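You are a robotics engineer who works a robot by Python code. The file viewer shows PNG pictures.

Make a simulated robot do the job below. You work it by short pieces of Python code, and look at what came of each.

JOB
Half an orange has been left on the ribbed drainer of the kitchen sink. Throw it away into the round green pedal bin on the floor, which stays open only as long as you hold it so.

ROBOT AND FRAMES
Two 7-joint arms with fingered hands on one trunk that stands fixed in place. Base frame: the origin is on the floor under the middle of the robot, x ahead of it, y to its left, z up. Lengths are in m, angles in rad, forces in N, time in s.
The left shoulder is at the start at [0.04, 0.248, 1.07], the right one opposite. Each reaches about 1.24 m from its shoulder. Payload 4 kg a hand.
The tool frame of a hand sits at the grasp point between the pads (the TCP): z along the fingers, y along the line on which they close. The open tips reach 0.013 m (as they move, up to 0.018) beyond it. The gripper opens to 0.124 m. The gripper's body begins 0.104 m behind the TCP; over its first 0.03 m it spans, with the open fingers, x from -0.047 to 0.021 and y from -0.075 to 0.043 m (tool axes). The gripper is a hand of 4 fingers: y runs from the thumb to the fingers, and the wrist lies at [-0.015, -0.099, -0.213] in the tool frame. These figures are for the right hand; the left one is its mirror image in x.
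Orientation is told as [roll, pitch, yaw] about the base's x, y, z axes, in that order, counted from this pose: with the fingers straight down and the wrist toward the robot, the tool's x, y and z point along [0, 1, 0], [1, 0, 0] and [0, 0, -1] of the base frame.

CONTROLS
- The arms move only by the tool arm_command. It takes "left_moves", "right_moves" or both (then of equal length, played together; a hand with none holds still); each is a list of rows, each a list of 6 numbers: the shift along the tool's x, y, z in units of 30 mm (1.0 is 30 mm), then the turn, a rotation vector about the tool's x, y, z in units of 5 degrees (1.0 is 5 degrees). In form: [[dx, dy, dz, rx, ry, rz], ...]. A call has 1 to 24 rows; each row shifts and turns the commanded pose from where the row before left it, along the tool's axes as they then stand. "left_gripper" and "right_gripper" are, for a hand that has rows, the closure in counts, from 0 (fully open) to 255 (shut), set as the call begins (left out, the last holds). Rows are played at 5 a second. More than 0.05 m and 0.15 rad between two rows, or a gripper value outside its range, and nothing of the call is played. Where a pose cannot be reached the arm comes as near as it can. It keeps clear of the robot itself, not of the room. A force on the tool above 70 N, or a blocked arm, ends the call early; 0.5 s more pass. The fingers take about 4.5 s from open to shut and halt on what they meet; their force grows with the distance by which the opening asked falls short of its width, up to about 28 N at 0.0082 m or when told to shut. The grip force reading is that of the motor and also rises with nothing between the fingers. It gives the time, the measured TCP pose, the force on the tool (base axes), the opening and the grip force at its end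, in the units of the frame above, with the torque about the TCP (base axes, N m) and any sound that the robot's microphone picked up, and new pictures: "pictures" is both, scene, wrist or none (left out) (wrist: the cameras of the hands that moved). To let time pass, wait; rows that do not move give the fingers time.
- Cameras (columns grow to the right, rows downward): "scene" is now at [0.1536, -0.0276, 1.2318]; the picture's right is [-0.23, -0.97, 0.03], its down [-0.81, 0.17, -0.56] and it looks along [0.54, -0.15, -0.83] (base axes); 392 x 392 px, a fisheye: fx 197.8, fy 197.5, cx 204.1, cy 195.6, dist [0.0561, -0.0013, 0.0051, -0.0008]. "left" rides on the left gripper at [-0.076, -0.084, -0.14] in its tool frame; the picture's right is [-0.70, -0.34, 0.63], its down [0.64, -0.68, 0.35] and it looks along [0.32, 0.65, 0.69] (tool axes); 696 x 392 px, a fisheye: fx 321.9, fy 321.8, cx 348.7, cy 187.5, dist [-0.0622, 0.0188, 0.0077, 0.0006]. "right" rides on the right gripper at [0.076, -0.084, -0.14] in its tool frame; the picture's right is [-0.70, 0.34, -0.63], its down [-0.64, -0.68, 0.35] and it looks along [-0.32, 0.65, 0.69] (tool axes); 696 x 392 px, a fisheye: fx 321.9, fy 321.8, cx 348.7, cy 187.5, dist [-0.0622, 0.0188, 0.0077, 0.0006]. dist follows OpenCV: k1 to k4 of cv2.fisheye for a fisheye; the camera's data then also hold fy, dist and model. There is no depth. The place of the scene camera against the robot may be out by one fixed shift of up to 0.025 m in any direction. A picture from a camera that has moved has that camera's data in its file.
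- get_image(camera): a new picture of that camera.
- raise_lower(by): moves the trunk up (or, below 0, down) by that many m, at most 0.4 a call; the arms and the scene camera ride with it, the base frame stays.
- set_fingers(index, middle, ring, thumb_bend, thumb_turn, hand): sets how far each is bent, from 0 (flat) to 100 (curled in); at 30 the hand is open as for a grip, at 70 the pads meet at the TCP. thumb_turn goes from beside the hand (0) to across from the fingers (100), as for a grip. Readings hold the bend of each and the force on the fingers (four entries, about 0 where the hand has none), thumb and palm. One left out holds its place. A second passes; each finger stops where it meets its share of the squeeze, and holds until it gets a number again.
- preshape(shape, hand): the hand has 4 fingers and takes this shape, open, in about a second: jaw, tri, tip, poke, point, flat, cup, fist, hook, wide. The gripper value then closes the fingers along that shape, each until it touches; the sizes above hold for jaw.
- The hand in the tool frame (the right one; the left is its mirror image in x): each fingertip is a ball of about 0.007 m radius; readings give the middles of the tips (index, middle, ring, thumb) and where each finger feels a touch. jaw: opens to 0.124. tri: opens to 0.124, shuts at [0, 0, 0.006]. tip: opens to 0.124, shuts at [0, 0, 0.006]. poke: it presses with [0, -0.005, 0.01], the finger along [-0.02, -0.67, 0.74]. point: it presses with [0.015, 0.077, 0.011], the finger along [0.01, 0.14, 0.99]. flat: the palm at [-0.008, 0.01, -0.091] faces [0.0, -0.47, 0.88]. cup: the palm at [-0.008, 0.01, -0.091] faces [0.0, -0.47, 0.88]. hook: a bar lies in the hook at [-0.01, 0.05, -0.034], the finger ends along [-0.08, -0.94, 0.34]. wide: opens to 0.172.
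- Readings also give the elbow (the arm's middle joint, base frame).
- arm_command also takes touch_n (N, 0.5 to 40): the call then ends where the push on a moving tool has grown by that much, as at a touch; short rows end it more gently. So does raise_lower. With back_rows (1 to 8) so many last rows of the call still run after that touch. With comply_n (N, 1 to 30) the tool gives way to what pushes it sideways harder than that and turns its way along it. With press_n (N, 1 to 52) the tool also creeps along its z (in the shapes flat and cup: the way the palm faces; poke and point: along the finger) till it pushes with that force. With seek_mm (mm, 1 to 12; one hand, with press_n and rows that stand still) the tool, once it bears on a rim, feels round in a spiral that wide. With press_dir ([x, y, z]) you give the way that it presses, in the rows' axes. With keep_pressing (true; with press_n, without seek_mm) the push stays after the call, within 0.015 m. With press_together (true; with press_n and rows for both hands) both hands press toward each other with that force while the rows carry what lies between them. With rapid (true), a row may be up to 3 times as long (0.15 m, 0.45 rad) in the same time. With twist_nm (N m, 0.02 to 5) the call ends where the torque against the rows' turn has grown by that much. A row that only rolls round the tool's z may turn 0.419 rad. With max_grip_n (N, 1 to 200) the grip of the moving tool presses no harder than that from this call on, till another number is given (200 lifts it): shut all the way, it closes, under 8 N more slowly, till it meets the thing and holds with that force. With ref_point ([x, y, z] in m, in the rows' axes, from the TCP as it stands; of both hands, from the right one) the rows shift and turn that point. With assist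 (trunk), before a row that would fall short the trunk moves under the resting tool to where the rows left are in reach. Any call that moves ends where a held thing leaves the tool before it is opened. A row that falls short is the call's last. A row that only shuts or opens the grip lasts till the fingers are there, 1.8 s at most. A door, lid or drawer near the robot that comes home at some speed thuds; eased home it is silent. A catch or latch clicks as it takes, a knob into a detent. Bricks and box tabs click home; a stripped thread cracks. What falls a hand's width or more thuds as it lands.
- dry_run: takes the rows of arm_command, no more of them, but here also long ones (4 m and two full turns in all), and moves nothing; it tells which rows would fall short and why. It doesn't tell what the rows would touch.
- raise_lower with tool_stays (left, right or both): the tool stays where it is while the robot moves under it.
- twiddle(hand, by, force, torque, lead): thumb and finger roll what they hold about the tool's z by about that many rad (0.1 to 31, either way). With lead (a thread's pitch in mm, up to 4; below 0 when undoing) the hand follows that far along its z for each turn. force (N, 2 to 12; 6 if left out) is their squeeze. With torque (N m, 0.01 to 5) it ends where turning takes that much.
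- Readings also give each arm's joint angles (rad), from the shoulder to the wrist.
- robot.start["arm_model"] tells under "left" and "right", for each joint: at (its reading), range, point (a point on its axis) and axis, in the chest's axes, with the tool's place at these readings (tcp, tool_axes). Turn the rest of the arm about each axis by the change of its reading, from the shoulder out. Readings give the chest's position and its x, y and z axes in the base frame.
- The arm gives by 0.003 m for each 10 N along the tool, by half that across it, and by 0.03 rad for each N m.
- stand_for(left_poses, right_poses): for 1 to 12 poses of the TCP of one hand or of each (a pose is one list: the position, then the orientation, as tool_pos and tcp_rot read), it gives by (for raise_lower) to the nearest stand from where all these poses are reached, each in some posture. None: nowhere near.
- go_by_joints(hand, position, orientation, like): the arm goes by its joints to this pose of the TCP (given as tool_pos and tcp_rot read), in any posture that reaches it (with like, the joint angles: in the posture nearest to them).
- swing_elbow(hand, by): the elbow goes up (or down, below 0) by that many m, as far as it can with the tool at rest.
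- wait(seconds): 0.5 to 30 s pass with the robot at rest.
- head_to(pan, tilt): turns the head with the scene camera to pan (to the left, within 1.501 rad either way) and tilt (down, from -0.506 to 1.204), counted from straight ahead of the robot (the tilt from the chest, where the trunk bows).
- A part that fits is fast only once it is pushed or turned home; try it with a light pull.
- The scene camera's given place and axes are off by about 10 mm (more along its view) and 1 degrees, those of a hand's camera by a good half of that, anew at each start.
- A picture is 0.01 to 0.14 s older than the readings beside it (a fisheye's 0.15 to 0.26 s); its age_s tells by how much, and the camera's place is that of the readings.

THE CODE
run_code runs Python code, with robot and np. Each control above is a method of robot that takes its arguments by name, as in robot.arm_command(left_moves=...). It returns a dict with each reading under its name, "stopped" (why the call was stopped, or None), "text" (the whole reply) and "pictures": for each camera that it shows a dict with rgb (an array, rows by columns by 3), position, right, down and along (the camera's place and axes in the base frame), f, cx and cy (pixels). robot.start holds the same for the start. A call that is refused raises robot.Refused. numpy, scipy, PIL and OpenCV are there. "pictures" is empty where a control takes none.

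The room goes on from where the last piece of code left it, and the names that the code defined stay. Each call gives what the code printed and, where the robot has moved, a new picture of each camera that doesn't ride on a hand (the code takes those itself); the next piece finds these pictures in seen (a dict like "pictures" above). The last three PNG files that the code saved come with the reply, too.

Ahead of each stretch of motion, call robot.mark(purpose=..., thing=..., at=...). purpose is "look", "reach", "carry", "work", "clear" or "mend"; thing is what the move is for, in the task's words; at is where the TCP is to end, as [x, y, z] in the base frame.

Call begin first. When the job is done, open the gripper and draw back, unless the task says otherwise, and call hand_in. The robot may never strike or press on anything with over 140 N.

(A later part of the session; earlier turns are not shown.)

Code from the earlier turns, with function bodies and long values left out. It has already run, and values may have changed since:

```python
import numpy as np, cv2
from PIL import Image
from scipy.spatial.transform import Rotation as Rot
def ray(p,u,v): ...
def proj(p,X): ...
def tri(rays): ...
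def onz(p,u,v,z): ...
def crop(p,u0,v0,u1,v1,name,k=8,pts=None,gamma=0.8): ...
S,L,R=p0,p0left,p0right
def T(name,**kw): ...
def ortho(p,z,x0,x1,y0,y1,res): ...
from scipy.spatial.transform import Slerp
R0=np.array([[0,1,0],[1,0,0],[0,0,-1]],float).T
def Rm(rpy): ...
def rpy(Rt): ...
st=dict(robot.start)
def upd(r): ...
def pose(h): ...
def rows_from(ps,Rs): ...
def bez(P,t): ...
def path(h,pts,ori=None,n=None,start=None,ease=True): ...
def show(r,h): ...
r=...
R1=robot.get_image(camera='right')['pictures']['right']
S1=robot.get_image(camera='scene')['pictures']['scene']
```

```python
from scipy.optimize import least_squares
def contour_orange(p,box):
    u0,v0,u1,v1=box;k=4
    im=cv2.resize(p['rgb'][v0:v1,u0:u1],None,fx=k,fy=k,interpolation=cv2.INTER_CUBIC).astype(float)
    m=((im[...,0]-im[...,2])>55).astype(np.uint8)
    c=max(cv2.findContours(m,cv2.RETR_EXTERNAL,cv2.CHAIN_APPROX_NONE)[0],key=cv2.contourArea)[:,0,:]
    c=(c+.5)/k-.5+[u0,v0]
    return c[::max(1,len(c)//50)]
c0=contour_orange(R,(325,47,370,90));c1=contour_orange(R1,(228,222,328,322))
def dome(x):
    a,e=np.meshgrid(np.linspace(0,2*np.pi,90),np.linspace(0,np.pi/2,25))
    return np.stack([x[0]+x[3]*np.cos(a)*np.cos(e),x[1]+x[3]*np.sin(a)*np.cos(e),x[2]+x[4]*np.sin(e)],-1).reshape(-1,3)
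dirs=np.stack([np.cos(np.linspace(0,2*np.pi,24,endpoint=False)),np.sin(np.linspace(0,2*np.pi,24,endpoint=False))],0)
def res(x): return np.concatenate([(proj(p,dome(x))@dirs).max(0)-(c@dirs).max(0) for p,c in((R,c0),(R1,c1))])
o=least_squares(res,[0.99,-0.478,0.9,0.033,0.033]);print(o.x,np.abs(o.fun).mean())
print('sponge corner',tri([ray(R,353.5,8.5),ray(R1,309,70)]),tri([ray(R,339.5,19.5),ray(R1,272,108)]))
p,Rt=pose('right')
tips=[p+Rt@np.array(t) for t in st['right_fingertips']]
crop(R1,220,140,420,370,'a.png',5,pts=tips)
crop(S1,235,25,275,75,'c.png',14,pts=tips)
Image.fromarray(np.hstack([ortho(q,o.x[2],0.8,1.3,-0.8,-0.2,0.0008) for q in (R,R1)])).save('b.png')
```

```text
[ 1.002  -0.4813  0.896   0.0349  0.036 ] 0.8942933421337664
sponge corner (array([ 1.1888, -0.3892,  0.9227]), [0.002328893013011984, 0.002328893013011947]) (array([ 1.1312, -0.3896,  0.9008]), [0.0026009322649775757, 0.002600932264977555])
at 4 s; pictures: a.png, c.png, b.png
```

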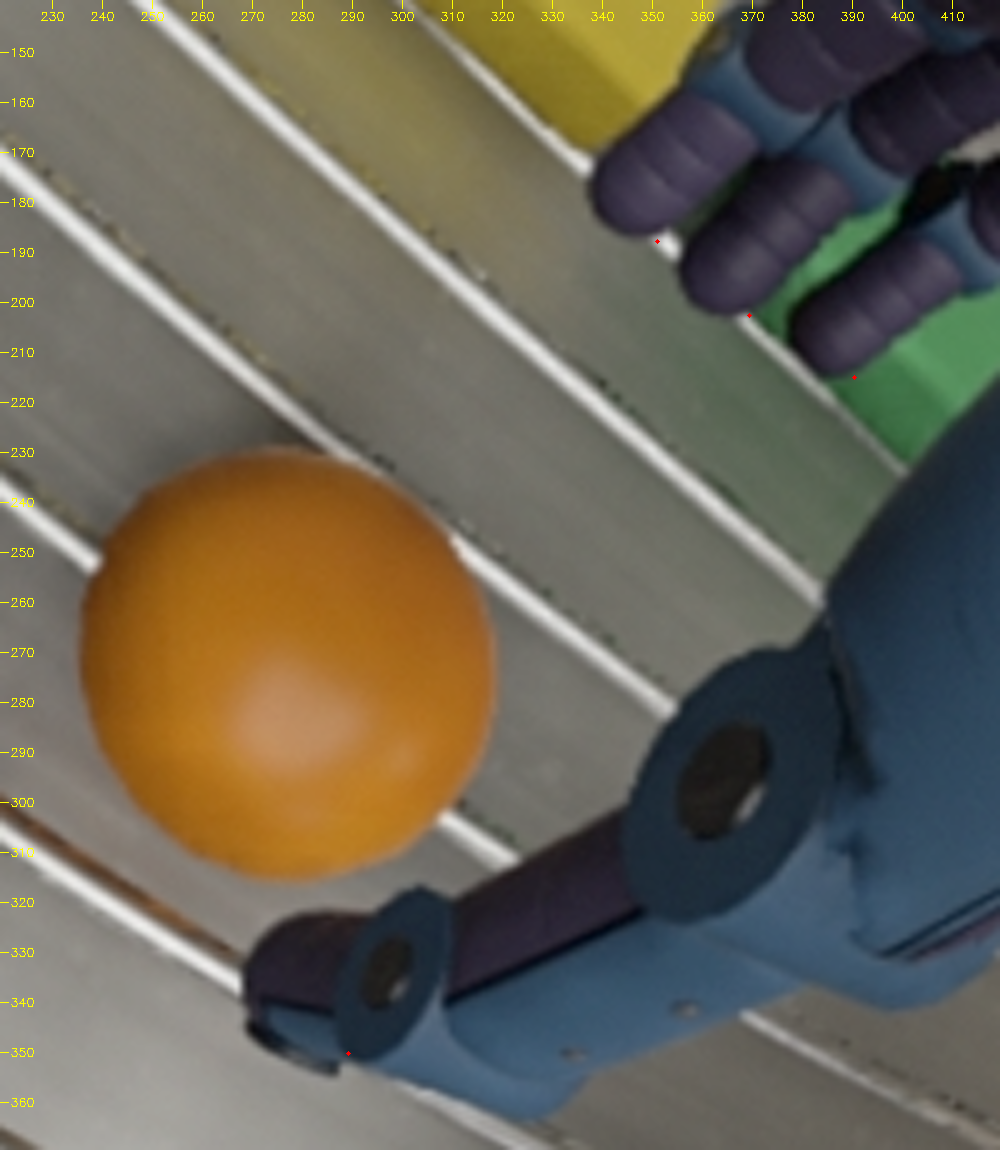

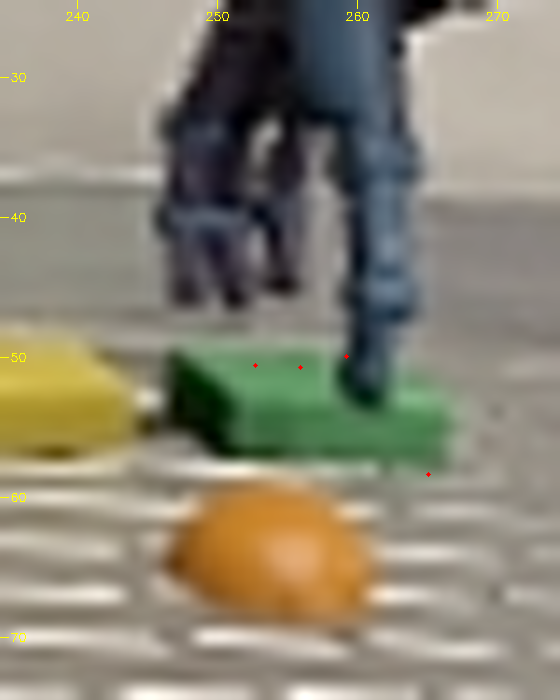

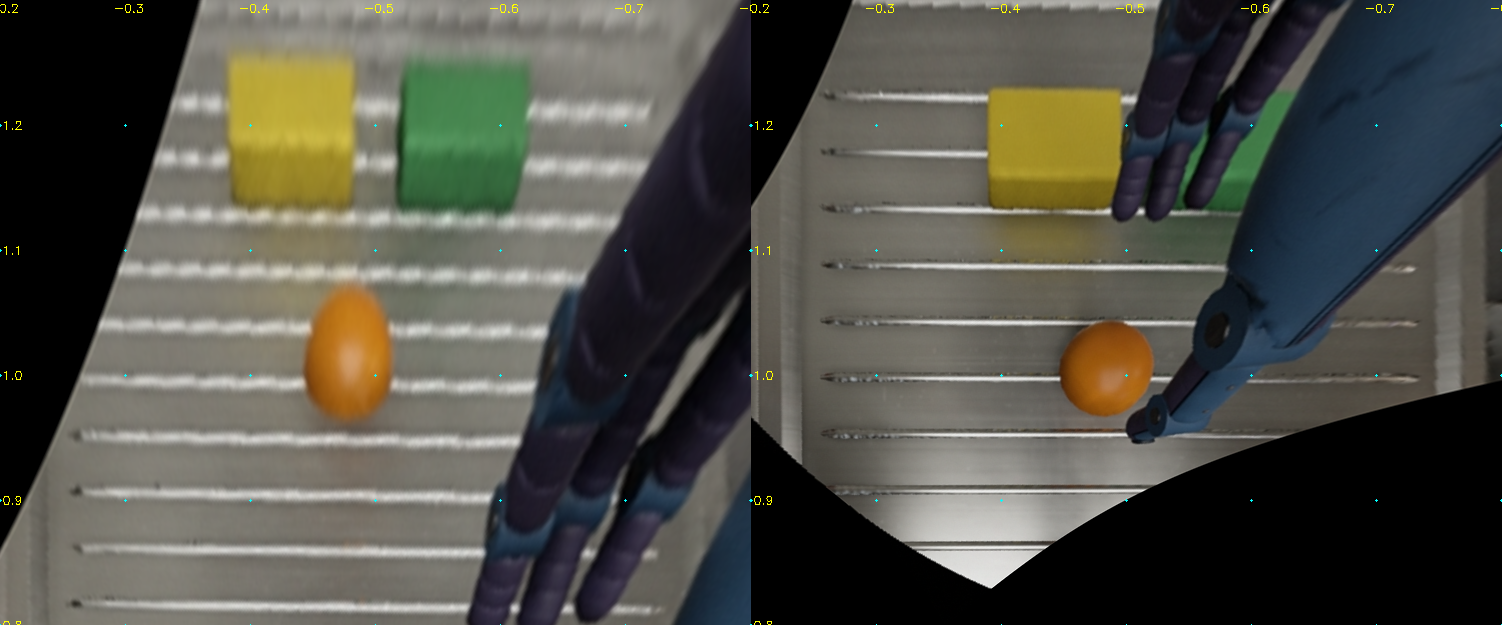

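```python
def tipsof(r,h):
    p=np.array(r[h+'_tool_pos']);Rt=Rm(r[h+'_tcp_rot'])
    return np.array([p+Rt@np.array(t) for t in r[h+'_fingertips']])
r1=dict(st)
crop(R,240,140,420,392,'a.png',4,pts=tipsof(robot.start,'right'))
crop(L,270,140,450,392,'b.png',4,pts=tipsof(robot.start,'left'))
print(proj(R,tipsof(robot.start,'right')),proj(L,tipsof(robot.start,'left')),proj(R1,tipsof(r1,'right')))
print(proj(S,tipsof(robot.start,'right')),proj(S,tipsof(robot.start,'left')))
crop(S,60,0,392,100,'c.png',5,pts=np.r_[tipsof(robot.start,'right'),tipsof(robot.start,'left')])
```

```text
[[358.8139 172.8577]
 [375.0161 187.8905]
 [395.9712 200.5145]
 [281.2071 374.5456]] [[338.427  174.3975]
 [322.559  189.2818]
 [300.5133 201.3665]
 [415.2507 371.2261]] [[351.0823 187.7918]
 [369.3139 202.6631]
 [390.3883 214.951 ]
 [289.1232 350.2905]]
[[335.5664  66.8315]
 [339.1296  67.6471]
 [343.4254  66.9558]
 [372.5213  91.2343]] [[103.5406  18.9774]
 [ 98.2701  20.205 ]
 [ 92.268   19.7628]
 [ 90.4873  24.8662]]
at 4 s; pictures: a.png, b.png, c.png
```

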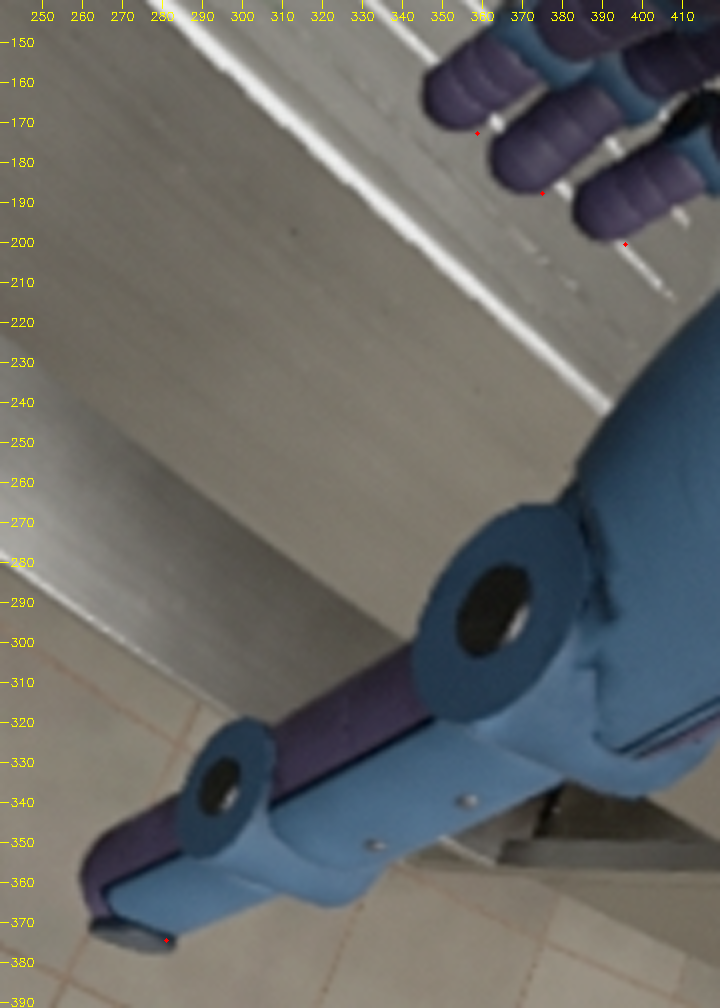

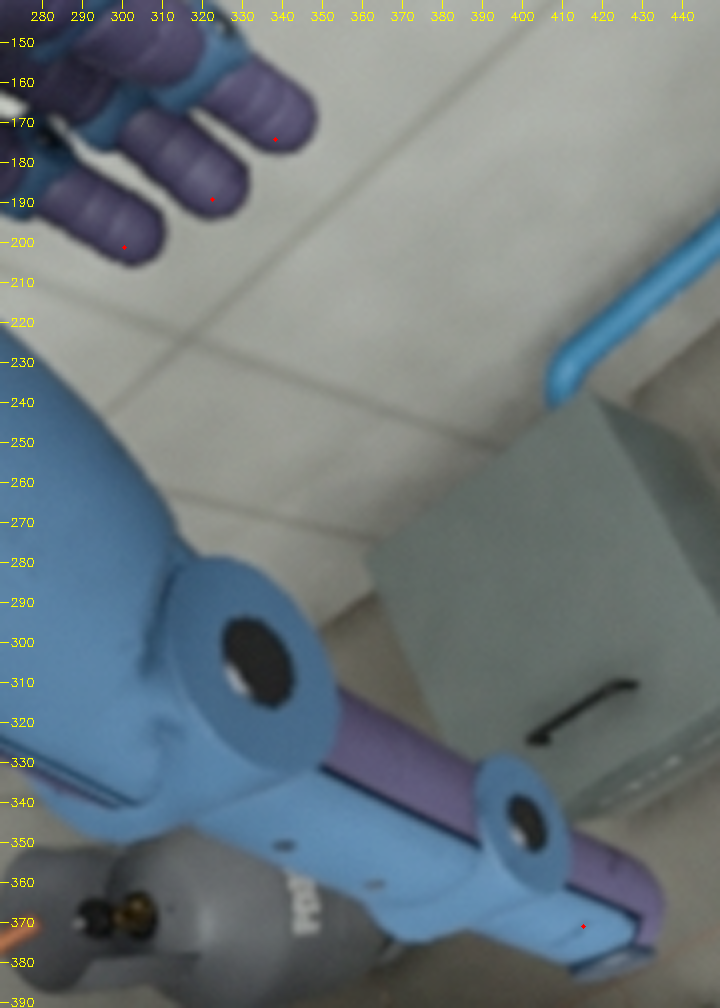

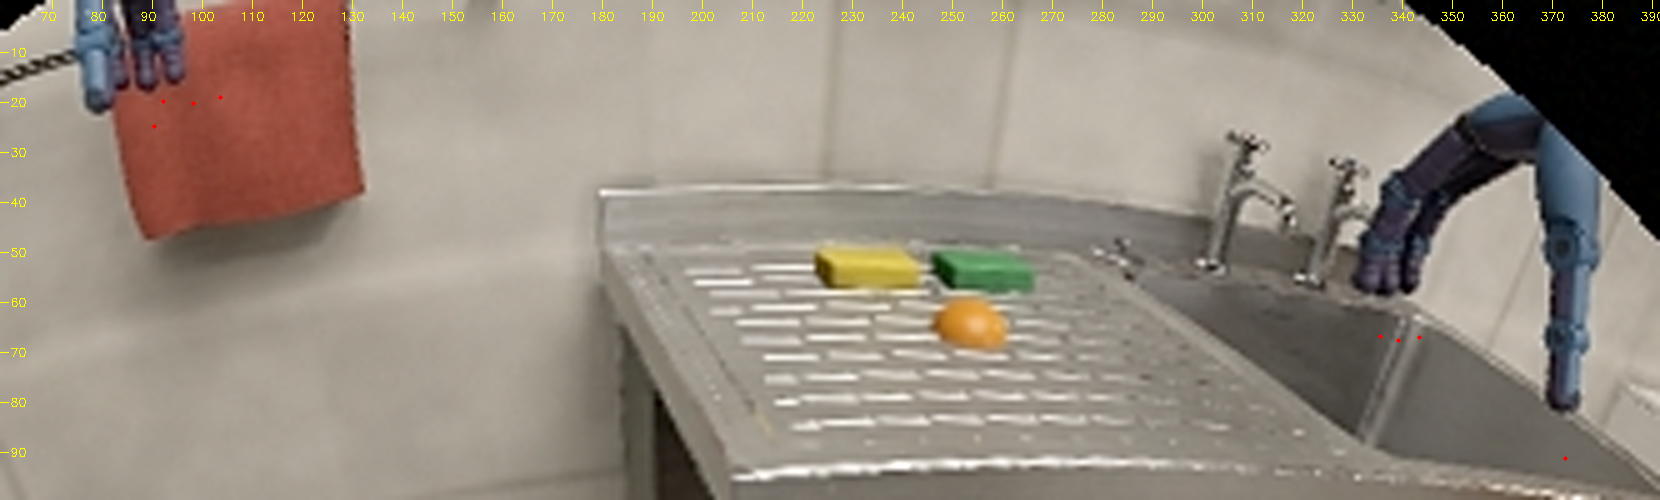

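```python
from scipy.ndimage import map_coordinates,gaussian_filter1d
def line_obs(p,axis,c,m):
    ss=np.linspace(-0.035,0.035,71);ts=np.linspace(-0.04,0.04,41)
    X=np.zeros((71,41,3));X[...,axis]=c+ss[:,None];X[...,1-axis]=m+ts[None,:]
    q=proj(p,X);b=map_coordinates(p['rgb'][...,2].astype(float),[q[...,1],q[...,0]],order=1).mean(1)
    d=gaussian_filter1d(b,2)-gaussian_filter1d(b,8);i=np.argmin(d[5:-5])+5
    return q[i,20],d[i],c+ss[i]
segs={'s':[(0,0,0.3),(0,0,0.0),(0,0,-0.3),(0,0,-0.6),(0,1,0.3),(0,2,0.27),(1,1,0.55),(1,1,1.2),(1,0,0.52),(1,0,1.2),(1,-1,0.6),(1,-1,0.38),(0,-1,-0.6),(1,-2,0.3),(1,-2,0.55)],
 'l':[(0,0,0.05),(0,0,-0.23),(0,0,0.25),(0,1,0.3),(0,2,0.0),(0,2,0.23),(1,1,0.4),(1,1,0.95),(1,1,1.2),(1,0,0.4),(1,0,0.95),(1,0,1.2),(1,-1,0.65),(1,2,0.65)],
 'r':[(0,0,0.25),(0,0,0.0),(0,0,-0.3),(0,0,-0.6),(0,-1,-0.3),(0,2,0.25),(0,1,-0.35),(1,1,0.4),(1,1,1.0),(1,0,0.37),(1,0,0.52),(1,-1,0.3),(1,-1,0.6),(1,-2,0.35)]}
cams0={'s':S,'l':L,'r':R}
LO=[]
for k,v in segs.items():
    for ax,i,m in v:
        c=(0.458+0.3*i) if ax==0 else (-0.143+0.3*i)
        q,d,cc=line_obs(cams0[k],ax,c,m);LO.append((k,ax,i,q));print(k,ax,i,m,round(d,1),round(cc-0.3*i,3),end=' | ')
    print()
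def corr(p,x):
    M=np.array([p['right'],p['down'],p['along']]).T
    U,_,Vt=np.linalg.svd(M);M=U@Vt
    M2=M@Rot.from_rotvec(x[3:6]).as_matrix()
    q=dict(p);q['position']=p['position']+M@x[:3];q['right'],q['down'],q['along']=M2.T;return q
tr0,tl0,tr1=tipsof(robot.start,'right'),tipsof(robot.start,'left'),tipsof(r1,'right')
KN=[('r',R,tr0[:3],[(354.3,163),(371.3,178.3),(391.5,191)],1.),('r',R1,tr1[:3],[(347.5,177),(365.5,192.7),(386.7,205.5)],1.),
    ('r',R,tr0[3:],[(273,360)],2.5),('r',R1,tr1[3:],[(282,335.5)],2.5),
    ('l',L,tl0[:3],[(339.7,169),(322.5,185),(302,197)],0.8),('l',L,tl0[3:],[(422,366)],2.5),
    ('s',S,tr0,[(333.5,56),(337,56.5),(341.3,56),(372.2,79)],1.),('s',S,tl0,[(94.5,14),(89,15.5),(83,15),(79.2,19.3)],1.),
    ('s',S1,tr1,[(247.7,44.8),(251.2,45),(254.7,44),(260.7,52)],1.)]
PT=[[('s',S,(199.3,206.5)),('l',L,(633.3,273.3)),('r',R,(94.5,176))],[('s',S,(198.3,217.5)),('l',L,(639.7,295.7)),('r',R,(76,187))],
 [('s',S,(204.6,230.5)),('r',R,(105,214.5))],[('s',S,(203,243.8)),('r',R,(87,225.8))],
 [('s',S,(145,213)),('l',L,(555.7,330)),('r',R,(47.5,110.3))],[('s',S,(148.3,201)),('l',L,(551,307.5)),('r',R,(66.5,101.8))],
 [('r',R,(353.5,8.5)),('r',R1,(309,70)),('s',S,(223,49.3))],[('r',R,(339.5,19.5)),('r',R1,(272,108)),('s',S,(226,57))]]
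names=['tab far','tab near','pedal far','pedal near','hinge near','hinge far','sp1','sp2']
X0=np.concatenate([tri([ray(p,*uv) for k,p,uv in t])[0] for t in PT])
def bres(x):
    C={'s':x[0:6],'l':x[6:12],'r':x[12:18]};out=[]
    out+=[C['s'][:3]/0.018,C['s'][3:]/0.015]
    for k in 'lr': out+=[C[k][:3]/0.004,C[k][3:]/0.008]
    for k,p,X,uv,sg in KN: out.append(((proj(corr(p,C[k]),X)-np.array(uv))/sg).ravel())
    cc={k:corr(cams0[k],C[k]) for k in C}
    for k,ax,i,q in LO: out.append([(onz(cc[k],*q,0)[ax]-x[18+ax]-x[20]*i)/0.002])
    out.append(np.concatenate([(proj(corr(p,C['r']),dome(x[21:26]))@dirs).max(0)-(c@dirs).max(0) for p,c in((R,c0),(R1,c1))])/1.5)
    for j,t in enumerate(PT):
        for k,p,uv in t: out.append(proj(corr(p,C[k]),x[26+3*j:29+3*j])-uv)
    return np.concatenate(out)
ob=least_squares(bres,np.r_[np.zeros(18),0.458,-0.143,0.3,o.x,X0],loss='soft_l1',x_scale=0.01)
x=ob.x;CAL={'scene':x[0:6],'left':x[6:12],'right':x[12:18]}
print(CAL,x[18:21],'orange',x[21:26],np.sqrt((ob.fun**2).mean()))
for j,nm in enumerate(names):print(nm,x[26+3*j:29+3*j])
```

```text
s 0 0 0.3 -11.5 0.428 | s 0 0 0.0 -11.9 0.433 | s 0 0 -0.3 -3.3 0.457 | s 0 0 -0.6 -2.3 0.457 | s 0 1 0.3 -2.4 0.454 | s 0 2 0.27 -0.9 0.452 | s 1 1 0.55 -4.4 -0.139 | s 1 1 1.2 -1.1 -0.132 | s 1 0 0.52 -4.1 -0.145 | s 1 0 1.2 -1.9 -0.131 | s 1 -1 0.6 -2.6 -0.151 | s 1 -1 0.38 -4.2 -0.154 | s 0 -1 -0.6 -6.5 0.451 | s 1 -2 0.3 -5.5 -0.163 | s 1 -2 0.55 -3.6 -0.162 | 
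l 0 0 0.05 -8.4 0.462 | l 0 0 -0.23 -10.3 0.463 | l 0 0 0.25 -5.8 0.461 | l 0 1 0.3 -4.8 0.462 | l 0 2 0.0 -3.7 0.465 | l 0 2 0.23 -2.8 0.462 | l 1 1 0.4 -6.6 -0.158 | l 1 1 0.95 -5.8 -0.155 | l 1 1 1.2 -3.3 -0.156 | l 1 0 0.4 -10.3 -0.157 | l 1 0 0.95 -6.4 -0.156 | l 1 0 1.2 -3.2 -0.156 | l 1 -1 0.65 -7.7 -0.158 | l 1 2 0.65 -4.6 -0.156 | 
r 0 0 0.25 -6.6 0.453 | r 0 0 0.0 -6.0 0.452 | r 0 0 -0.3 -7.4 0.454 | r 0 0 -0.6 -6.8 0.454 | r 0 -1 -0.3 -10.9 0.452 | r 0 2 0.25 -1.6 0.452 | r 0 1 -0.35 -4.5 0.453 | r 1 1 0.4 -3.8 -0.128 | r 1 1 1.0 -3.8 -0.124 | r 1 0 0.37 -6.5 -0.13 | r 1 0 0.52 -4.8 -0.13 | r 1 -1 0.3 -11.7 -0.131 | r 1 -1 0.6 -6.5 -0.13 | r 1 -2 0.35 -10.5 -0.13 | 
{'scene': array([ 0.0132,  0.0122,  0.0243,  0.0033, -0.0019,  0.0182]), 'left': array([-0.0018,  0.0022,  0.0017, -0.0054,  0.0038,  0.0065]), 'right': array([ 0.0002,  0.0055, -0.0024, -0.006 ,  0.0114, -0.0032])} [ 0.4512 -0.1486  0.3   ] orange [ 0.9973 -0.4884  0.896   0.0352  0.0363] 0.932183988865869
tab far [ 0.6479 -0.1594  0.3554]
tab near [ 0.5852 -0.139   0.3559]
pedal far [ 0.6477 -0.1928  0.0426]
pedal near [ 0.5677 -0.1623  0.0294]
hinge near [0.6709 0.1152 0.3568]
hinge far [0.736  0.0928 0.3579]
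sp1 [ 1.1823 -0.3984  0.9248]
sp2 [ 1.1272 -0.3988  0.9009]
at 4 s; pictures: none, as the robot has not moved
```

```python
LO=LO[2:]
ob=least_squares(bres,x,loss='soft_l1',x_scale=0.01);x=ob.x;CAL={'scene':x[0:6],'left':x[6:12],'right':x[12:18]}
print(x[18:26],np.sqrt((ob.fun**2).mean()))
def pic(c): return corr(robot.get_image(camera=c)['pictures'][c],CAL[c])
robot.mark(purpose='reach',thing='half an orange',at=[0.998,-0.484,0.91])
r=robot.arm_command(right_moves=path('right',[[0.998,-0.484,0.97],[0.998,-0.484,0.925]],[0,0,0],n=6))
show(r,'right')
R2=pic('right')
crop(R2,220,140,420,370,'a.png',5,pts=dome(x[21:26])[:90:3])
```

```text
[ 0.4529 -0.1489  0.2999  0.9974 -0.4883  0.8964  0.035   0.0364] 0.49574908592724665
t 6.1 stopped None
  right tool_pos [0.998, -0.4825, 0.9229]
  right tcp_rot [0.002, -0.001, 0.0]
  right ft_force [0.9, 0.3, -0.3]
  right torque [0.0, 0.0, 0.02]
  right finger_gap 0.096
  right grip_force 0.1
  right bend [40.0, 39.0, 39.0, 39.0, 99.0]
  right finger forces [0.0, 0.0, 0.1, 0.0, 0.0, 0.1]
  right fingertips [[0.0081, 0.0534, 0.0044], [-0.0089, 0.0549, 0.0045], [-0.0252, 0.0553, -0.0004], [-0.0004, -0.0562, 0.0044]]
  right joint angles [-0.927, 2.473, 0.707, 1.103, 1.997, -0.675, 0.284]
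  right elbow [0.4229, -0.5511, 1.2478]
  right joints allow a turn about the tool's z of [1.222, -0.873]
  trunk travel left (down, up) [-0.232, 0.245]
  chest position [0.0062, -0.0024, 1.0736]
  chest axes [[0.9885, 0.0002, -0.1511], [0.0, 1.0, 0.0016], [0.1511, -0.0016, 0.9885]]
  head pan, tilt [-0.23, 0.833]
at 6 s; pictures: scene, a.png
```

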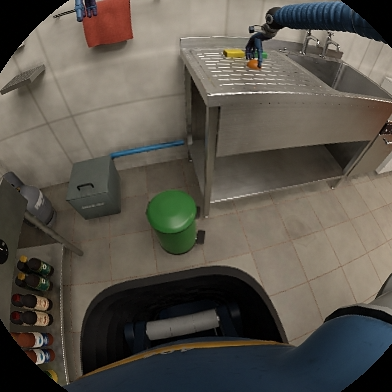

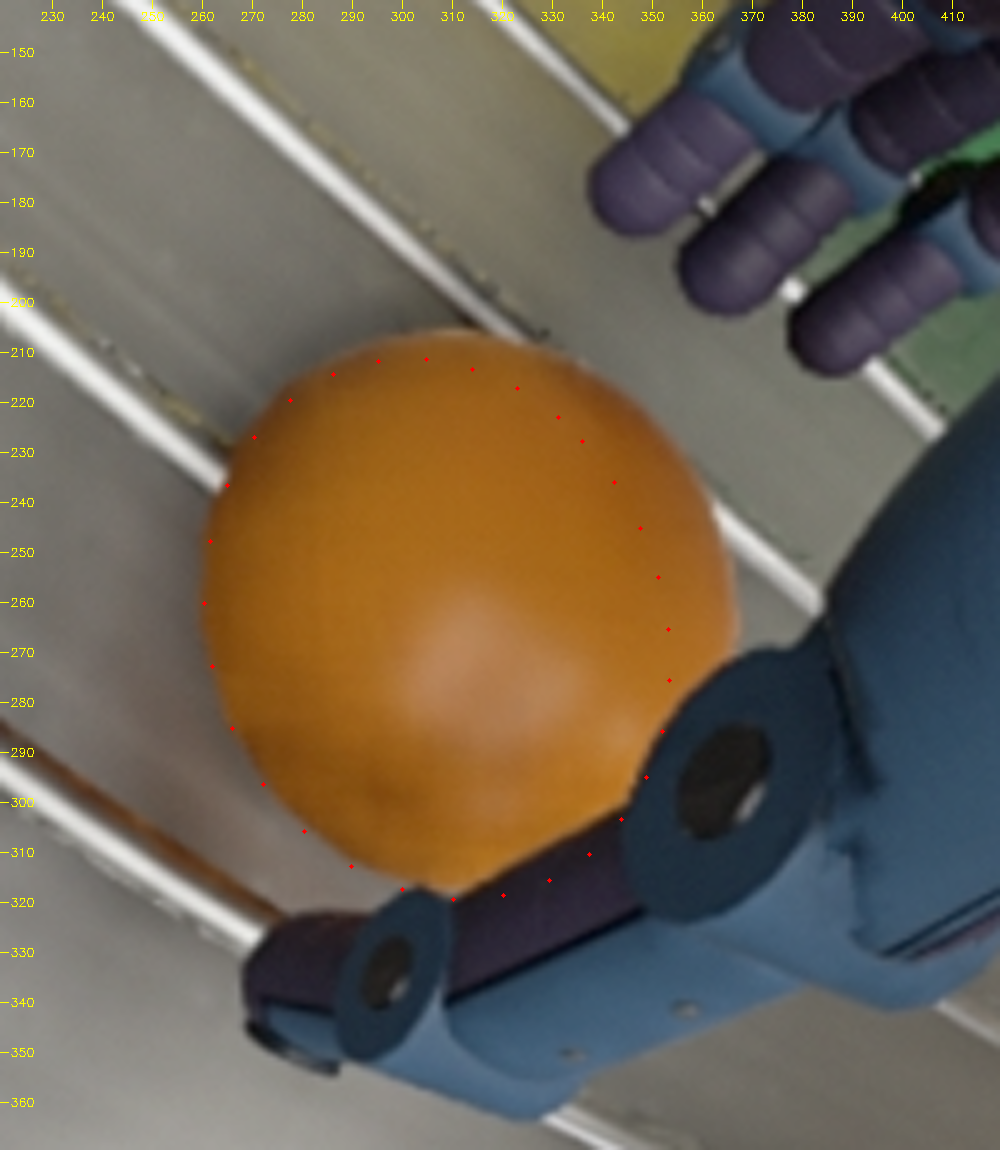

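```python
r=robot.arm_command(right_moves=path('right',[[0.999,-0.4845,0.915],[0.999,-0.4845,0.903]],None,n=9,ease=False),touch_n=2.0)
show(r,'right')
R3=pic('right')
crop(R3,220,140,420,370,'a.png',5,pts=dome(x[21:26])[:90:3])
```

```text
t 8.3 stopped stopped in row 9 (right hand): the force on the tool changed by as much as was asked; the commanded pose now lies on the row's line, as far along as the tool got
  right tool_pos [0.9977, -0.485, 0.9078]
  right tcp_rot [0.002, -0.005, 0.001]
  right ft_force [0.6, 0.9, 0.7]
  right torque [-0.04, -0.11, 0.0]
  right finger_gap 0.0959
  right grip_force 0.0
  right bend [39.0, 40.0, 39.0, 39.0, 99.0]
  right finger forces [0.1, 1.4, 0.1, 0.0, 0.0, 0.0]
  right fingertips [[0.0081, 0.0534, 0.0044], [-0.0087, 0.0538, 0.0052], [-0.0252, 0.0553, -0.0004], [-0.0004, -0.0562, 0.0044]]
  right joint angles [-0.944, 2.47, 0.705, 1.105, 1.99, -0.653, 0.29]
  right elbow [0.4277, -0.555, 1.2406]
  right joints allow a turn about the tool's z of [1.047, -0.873]
  trunk travel left (down, up) [-0.232, 0.245]
  chest position [0.006, -0.0024, 1.0736]
  chest axes [[0.9885, 0.0002, -0.1509], [0.0, 1.0, 0.0016], [0.1509, -0.0015, 0.9885]]
  head pan, tilt [-0.23, 0.833]
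  stopped in row 9 (right hand) the force on the tool changed by as much as was asked; the commanded pose now lies on the row's line, as far along as the tool got
at 8 s; pictures: scene, a.png
```

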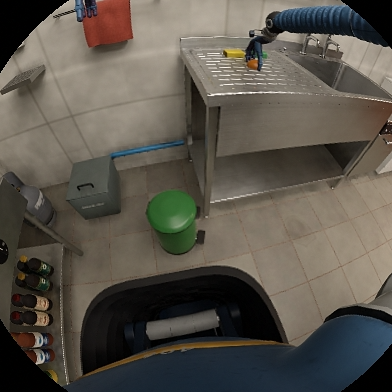

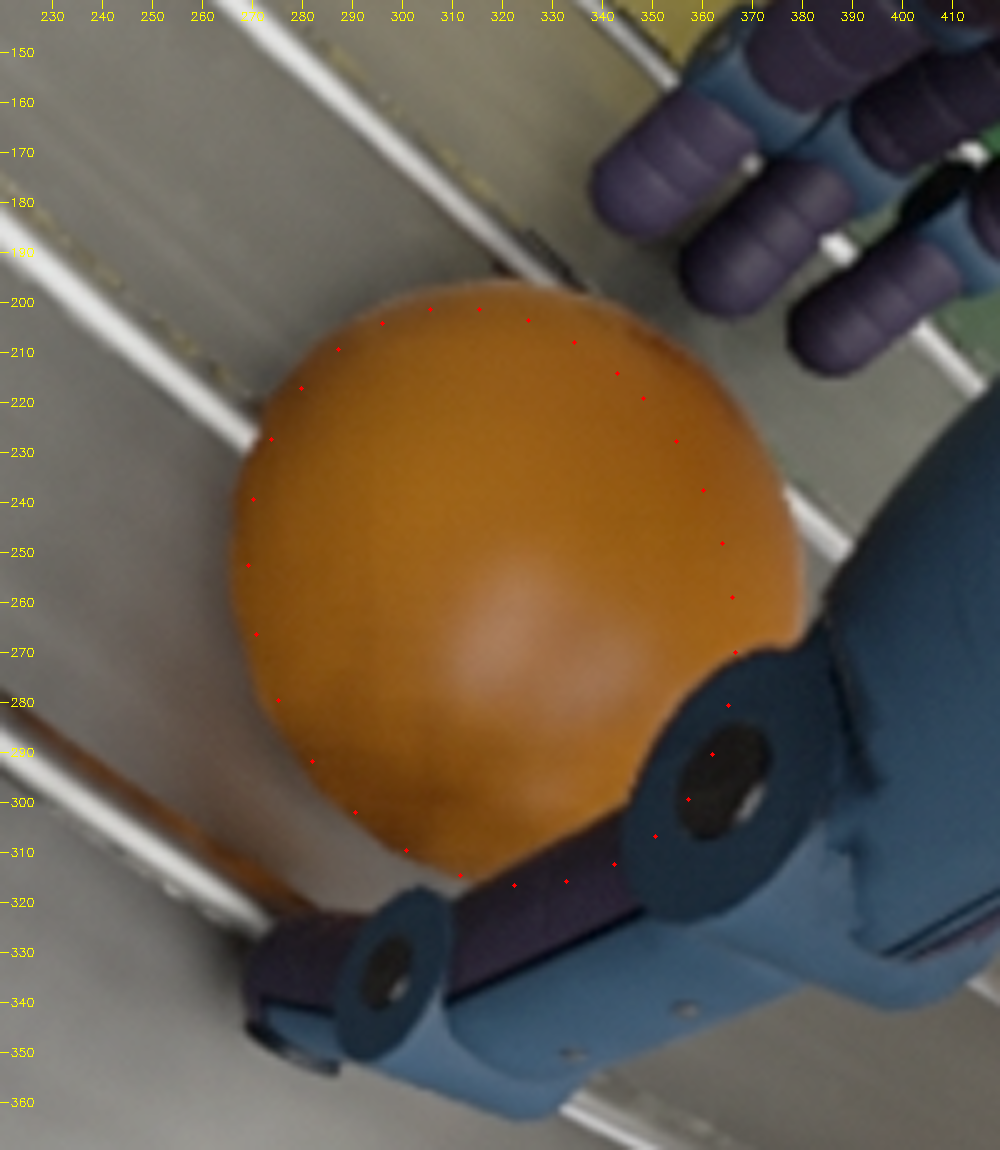

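```python
Z=[0,0,0,0,0,0]
r=robot.arm_command(right_moves=[[0,0,-0.002/0.03,0,0,0]]+[Z]*6,right_gripper=255,max_grip_n=9)
show(r,'right');print(r['text'])
R3=pic('right')
crop(R3,220,140,420,370,'a.png',5,pts=dome(x[21:26])[:90:3])
```

```text
t 10.2 stopped None
  right tool_pos [0.9995, -0.4843, 0.9095]
  right tcp_rot [0.001, -0.001, -0.001]
  right ft_force [-0.5, 0.0, 1.2]
  right torque [0.0, 0.04, 0.02]
  right finger_gap 0.0654
  right grip_force 4.6
  right bend [51.0, 50.0, 54.0, 47.0, 100.0]
  right finger forces [2.5, 1.8, 0.0, 0.1, 5.0, 0.0]
  right fingertips [[0.0079, 0.0353, 0.0052], [-0.0097, 0.0371, 0.0053], [-0.025, 0.0316, 0.0005], [-0.0005, -0.0424, 0.0067]]
  right joint angles [-0.946, 2.471, 0.709, 1.098, 1.993, -0.661, 0.284]
  right elbow [0.4261, -0.5523, 1.2402]
  right joints allow a turn about the tool's z of [1.047, -0.873]
  trunk travel left (down, up) [-0.232, 0.245]
  chest position [0.006, -0.0024, 1.0736]
  chest axes [[0.9885, 0.0002, -0.1509], [0.0, 1.0, 0.0015], [0.1509, -0.0015, 0.9885]]
  head pan, tilt [-0.23, 0.833]
time_s: 10.2
left_tool_pos: [0.7899, 0.118, 1.1809]
left_tcp_rot: [0.003, 0.002, 0.0]
left_ft_force: [-0.4, 0.1, 0.5]
left_mean force: [0.25, 0.08, -0.07]
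left_torque: [0.01, -0.02, 0.0]
left_finger_gap: 0.1234
left_grip_force: 0.0
left_shape: jaw
left_bend: [30.0, 30.0, 30.0, 30.0, 98.0]
left_finger forces: [0.0, 0.0, 0.2, 0.0, 0.0, 0.0]
left_fingertips: [[-0.0079, 0.0682, 0.0051], [0.0085, 0.0688, 0.0054], [0.0263, 0.0701, 0.0], [-0.0006, -0.0696, 0.0014]]
left_joint angles: [1.669, 0.443, -0.799, 1.655, 0.932, -1.965, 0.829]
left_elbow: [0.5213, 0.4454, 1.0721]
right_tool_pos: [0.9995, -0.4843, 0.9095]
right_tcp_rot: [0.001, -0.001, -0.001]
right_ft_force: [-0.5, 0.0, 1.2]
right_mean force: [-0.22, 0.01, 0.21]
right_torque: [0.0, 0.04, 0.02]
right_finger_gap: 0.0654
right_grip_force: 4.6
right_shape: jaw
right_bend: [51.0, 50.0, 54.0, 47.0, 100.0]
right_finger forces: [2.5, 1.8, 0.0, 0.1, 5.0, 0.0]
right_fingertips: [[0.0079, 0.0353, 0.0052], [-0.0097, 0.0371, 0.0053], [-0.025, 0.0316, 0.0005], [-0.0005, -0.0424, 0.0067]]
right_touch: [[0.0072, 0.031, 0.0061], [-0.0076, 0.0316, 0.0057], -, [0.0012, -0.03, -0.0023]]
right_joint angles: [-0.946, 2.471, 0.709, 1.098, 1.993, -0.661, 0.284]
right_elbow: [0.4261, -0.5523, 1.2402]
right joints allow a turn about the tool's z of: [1.047, -0.873]
trunk travel left (down, up): [-0.232, 0.245]
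chest position: [0.006, -0.0024, 1.0736]
chest axes: [[0.9885, 0.0002, -0.1509], [0.0, 1.0, 0.0015], [0.1509, -0.0015, 0.9885]]
head pan, tilt: [-0.23, 0.833]
at 10 s; pictures: scene, a.png
```

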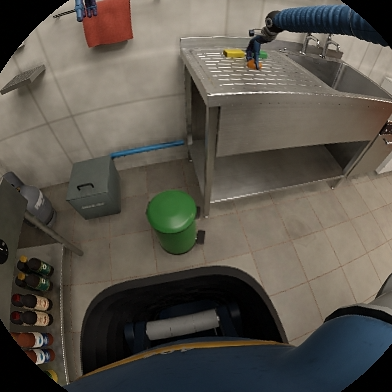

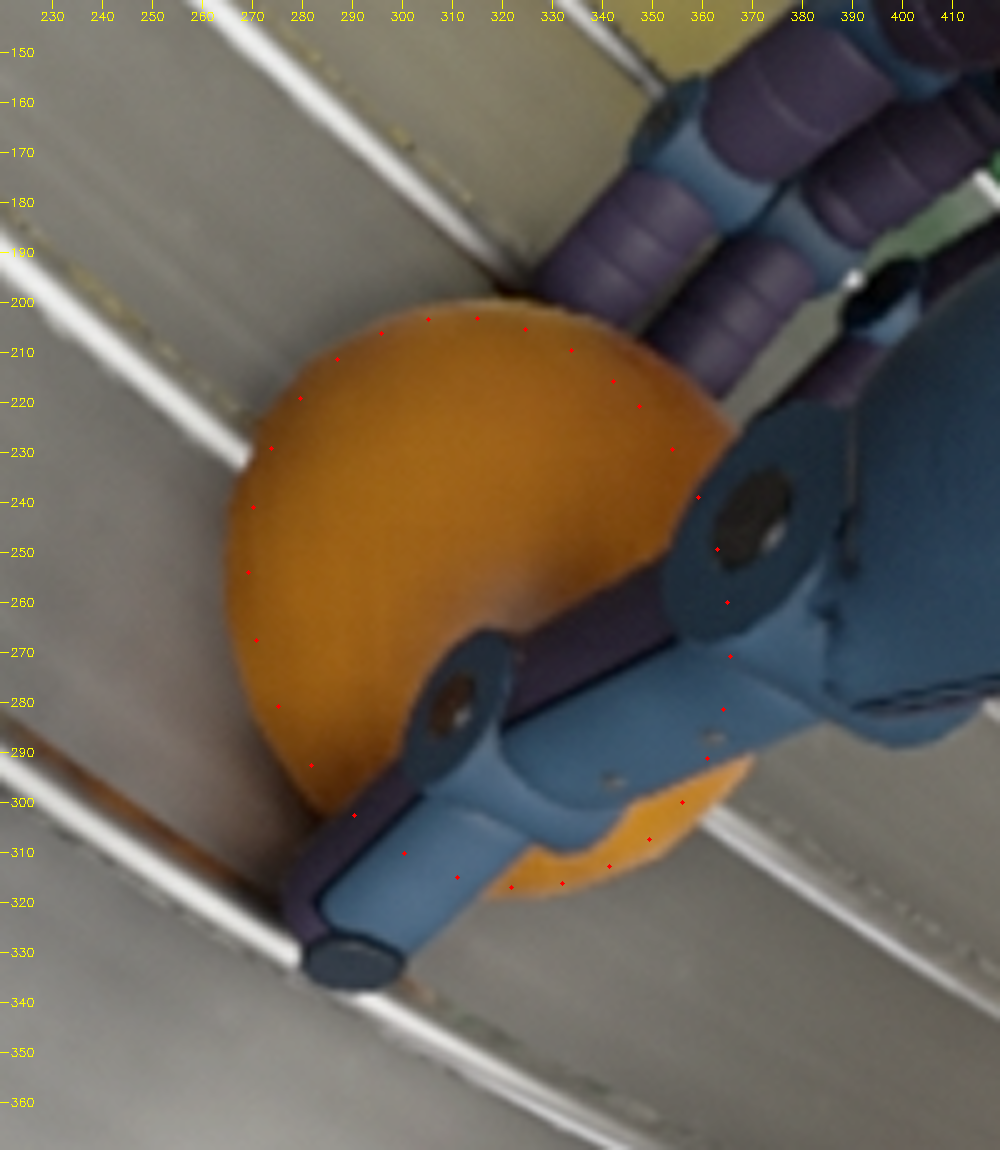

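```python
robot.mark(purpose='carry',thing='half an orange',at=[0.99,-0.484,0.96])
r=robot.arm_command(right_moves=[[0,-b/0.03,-a/0.03,0,0,0] for a,b in [(0.001,0),(0.003,0),(0.006,0),(0.01,0),(0.012,0.002),(0.012,0.004),(0.006,0.004)]])
show(r,'right');print(r.get('right_touch'))
R4=pic('right')
crop(R4,220,140,420,370,'a.png',5)
crop(pic('scene'),225,15,295,85,'b.png',12)
```

```text
t 11.8 stopped stopped in row 6 (right hand): the held thing left the tool; the commanded pose is now the measured one
  right tool_pos [0.9946, -0.4841, 0.946]
  right tcp_rot [0.001, -0.001, -0.001]
  right ft_force [0.5, 0.4, 0.3]
  right torque [0.03, 0.0, -0.01]
  right finger_gap 0.0418
  right grip_force 0.0
  right bend [58.0, 57.0, 60.0, 55.0, 100.0]
  right finger forces [0.0, 0.1, 0.0, 0.0, 0.0, 0.0]
  right fingertips [[0.0081, 0.0258, 0.0053], [-0.0091, 0.0268, 0.0056], [-0.0252, 0.0236, 0.0004], [-0.0004, -0.0303, 0.0067]]
  right joint angles [-0.902, 2.466, 0.719, 1.105, 1.998, -0.707, 0.278]
  right elbow [0.4183, -0.5547, 1.2553]
  right joints allow a turn about the tool's z of [1.222, -1.047]
  trunk travel left (down, up) [-0.232, 0.245]
  chest position [0.0061, -0.0024, 1.0735]
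  chest axes [[0.9885, 0.0003, -0.151], [0.0, 1.0, 0.0016], [0.151, -0.0016, 0.9885]]
  head pan, tilt [-0.23, 0.833]
  stopped in row 6 (right hand) the held thing left the tool; the commanded pose is now the measured one
None
at 12 s; pictures: scene, a.png, b.png
```

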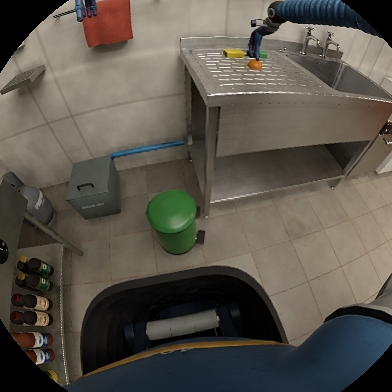

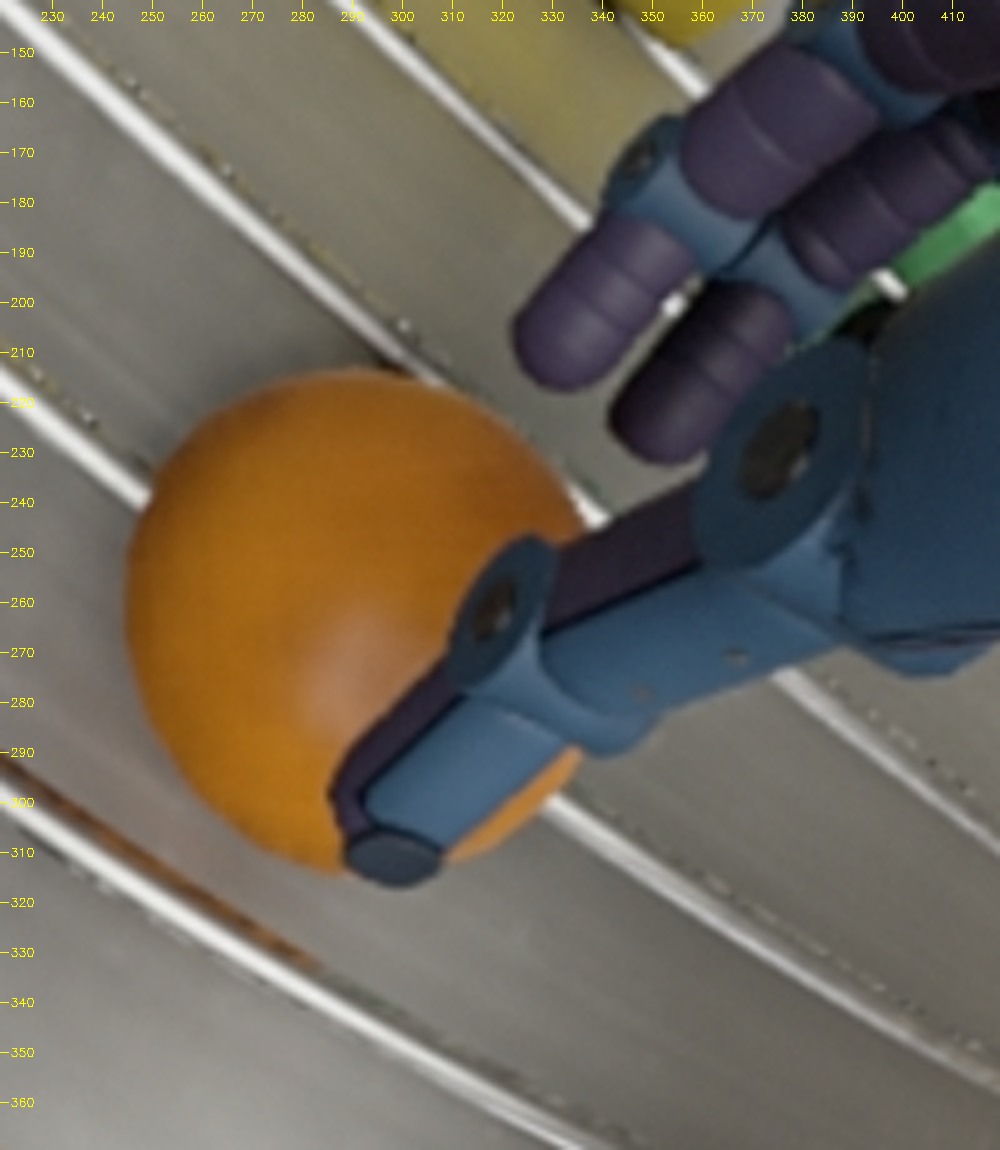

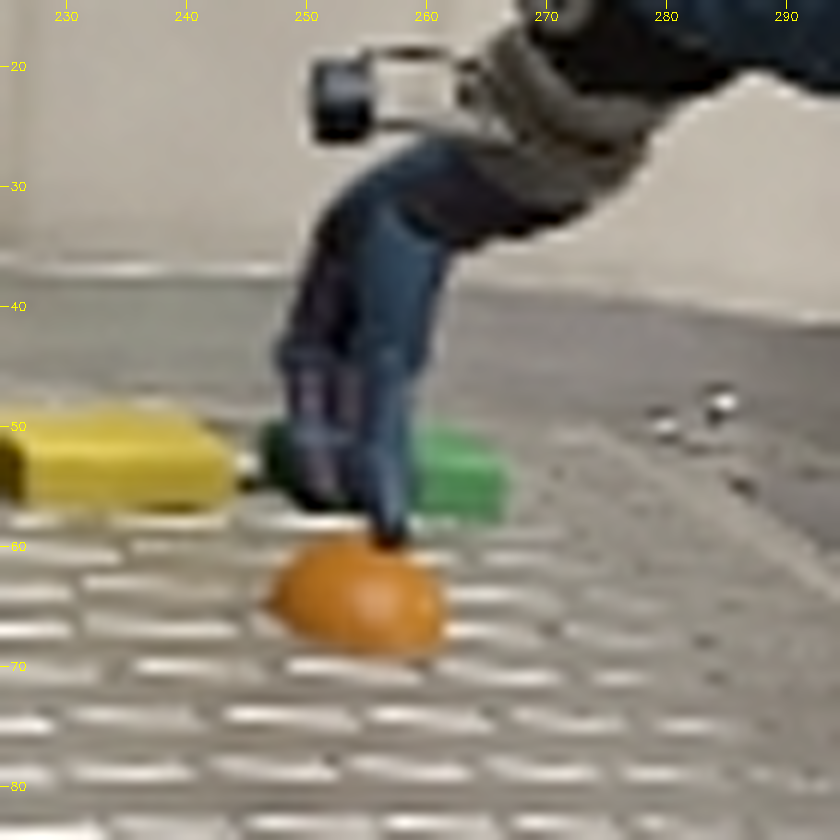

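```python
def toolcam(p,r,h):
    t=np.array(r[h+'_tool_pos']);Rt=Rm(r[h+'_tcp_rot']);q=dict(p)
    q['position']=Rt.T@(p['position']-t)
    for k in('right','down','along'):q[k]=Rt.T@p[k]
    return q
TC=toolcam(R4,st,'right')
def onx(p,u,v,xx):
    o,d=ray(p,u,v);return o+d*(xx-o[0])/d[0]
for nm,pin,pin2,tip in [('30',(294.5,336),(363,292),(-0.0694,0.0011)),('39',(297,334),(364,296),(-0.0562,0.0044)),('47',(310,281),(370,245),(-0.0424,0.0067)),('55',(318.5,261.5),(376,229.5),(-0.0303,0.0067))]:
    a=onx(TC,*pin,0.009);b=onx(TC,*pin2,0.012);print(nm,a,b,'lean out deg',np.degrees(np.arctan2(a[1]-tip[0],tip[1]-a[2])))
def side(p,xx,res=0.00025):
    q=dict(TC);ys=np.arange(-0.09,0.08,res);zs=np.arange(-0.08,0.03,res)
    X=np.stack(np.broadcast_arrays(xx,ys[None,:],zs[:,None]),-1);m=proj(q,X).astype(np.float32)
    im=cv2.remap((255*(p['rgb']/255.)**0.7).astype(np.uint8),m[...,0],m[...,1],cv2.INTER_CUBIC)
    for y in np.arange(-0.08,0.08,0.01):
        for z in np.arange(-0.07,0.03,0.01): cv2.circle(im,(int((y+0.09)/res),int((z+0.08)/res)),3 if abs(y)<1e-6 or abs(z)<1e-6 else 1,(255,255,0),-1)
    return im
Image.fromarray(np.vstack([np.hstack([side(R,0.),side(R2,0.)]),np.hstack([side(R3,0.),side(R4,0.)])])).save('a.png')
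crop(R4,220,140,420,370,'b.png',5,pts=dome(x[21:26])[:90:3])
```

```text
30 [ 0.009  -0.0593 -0.023 ] [ 0.012  -0.0428 -0.0602] lean out deg 22.60938387119216
39 [ 0.009  -0.0583 -0.0243] [ 0.012  -0.0446 -0.0616] lean out deg -4.182925268275401
47 [ 0.009  -0.0295 -0.0142] [ 0.012  -0.0205 -0.0541] lean out deg 31.738055874960864
55 [ 0.009  -0.0177 -0.0135] [ 0.012  -0.0126 -0.0543] lean out deg 31.97199084186622
at 12 s; pictures: a.png, b.png
```

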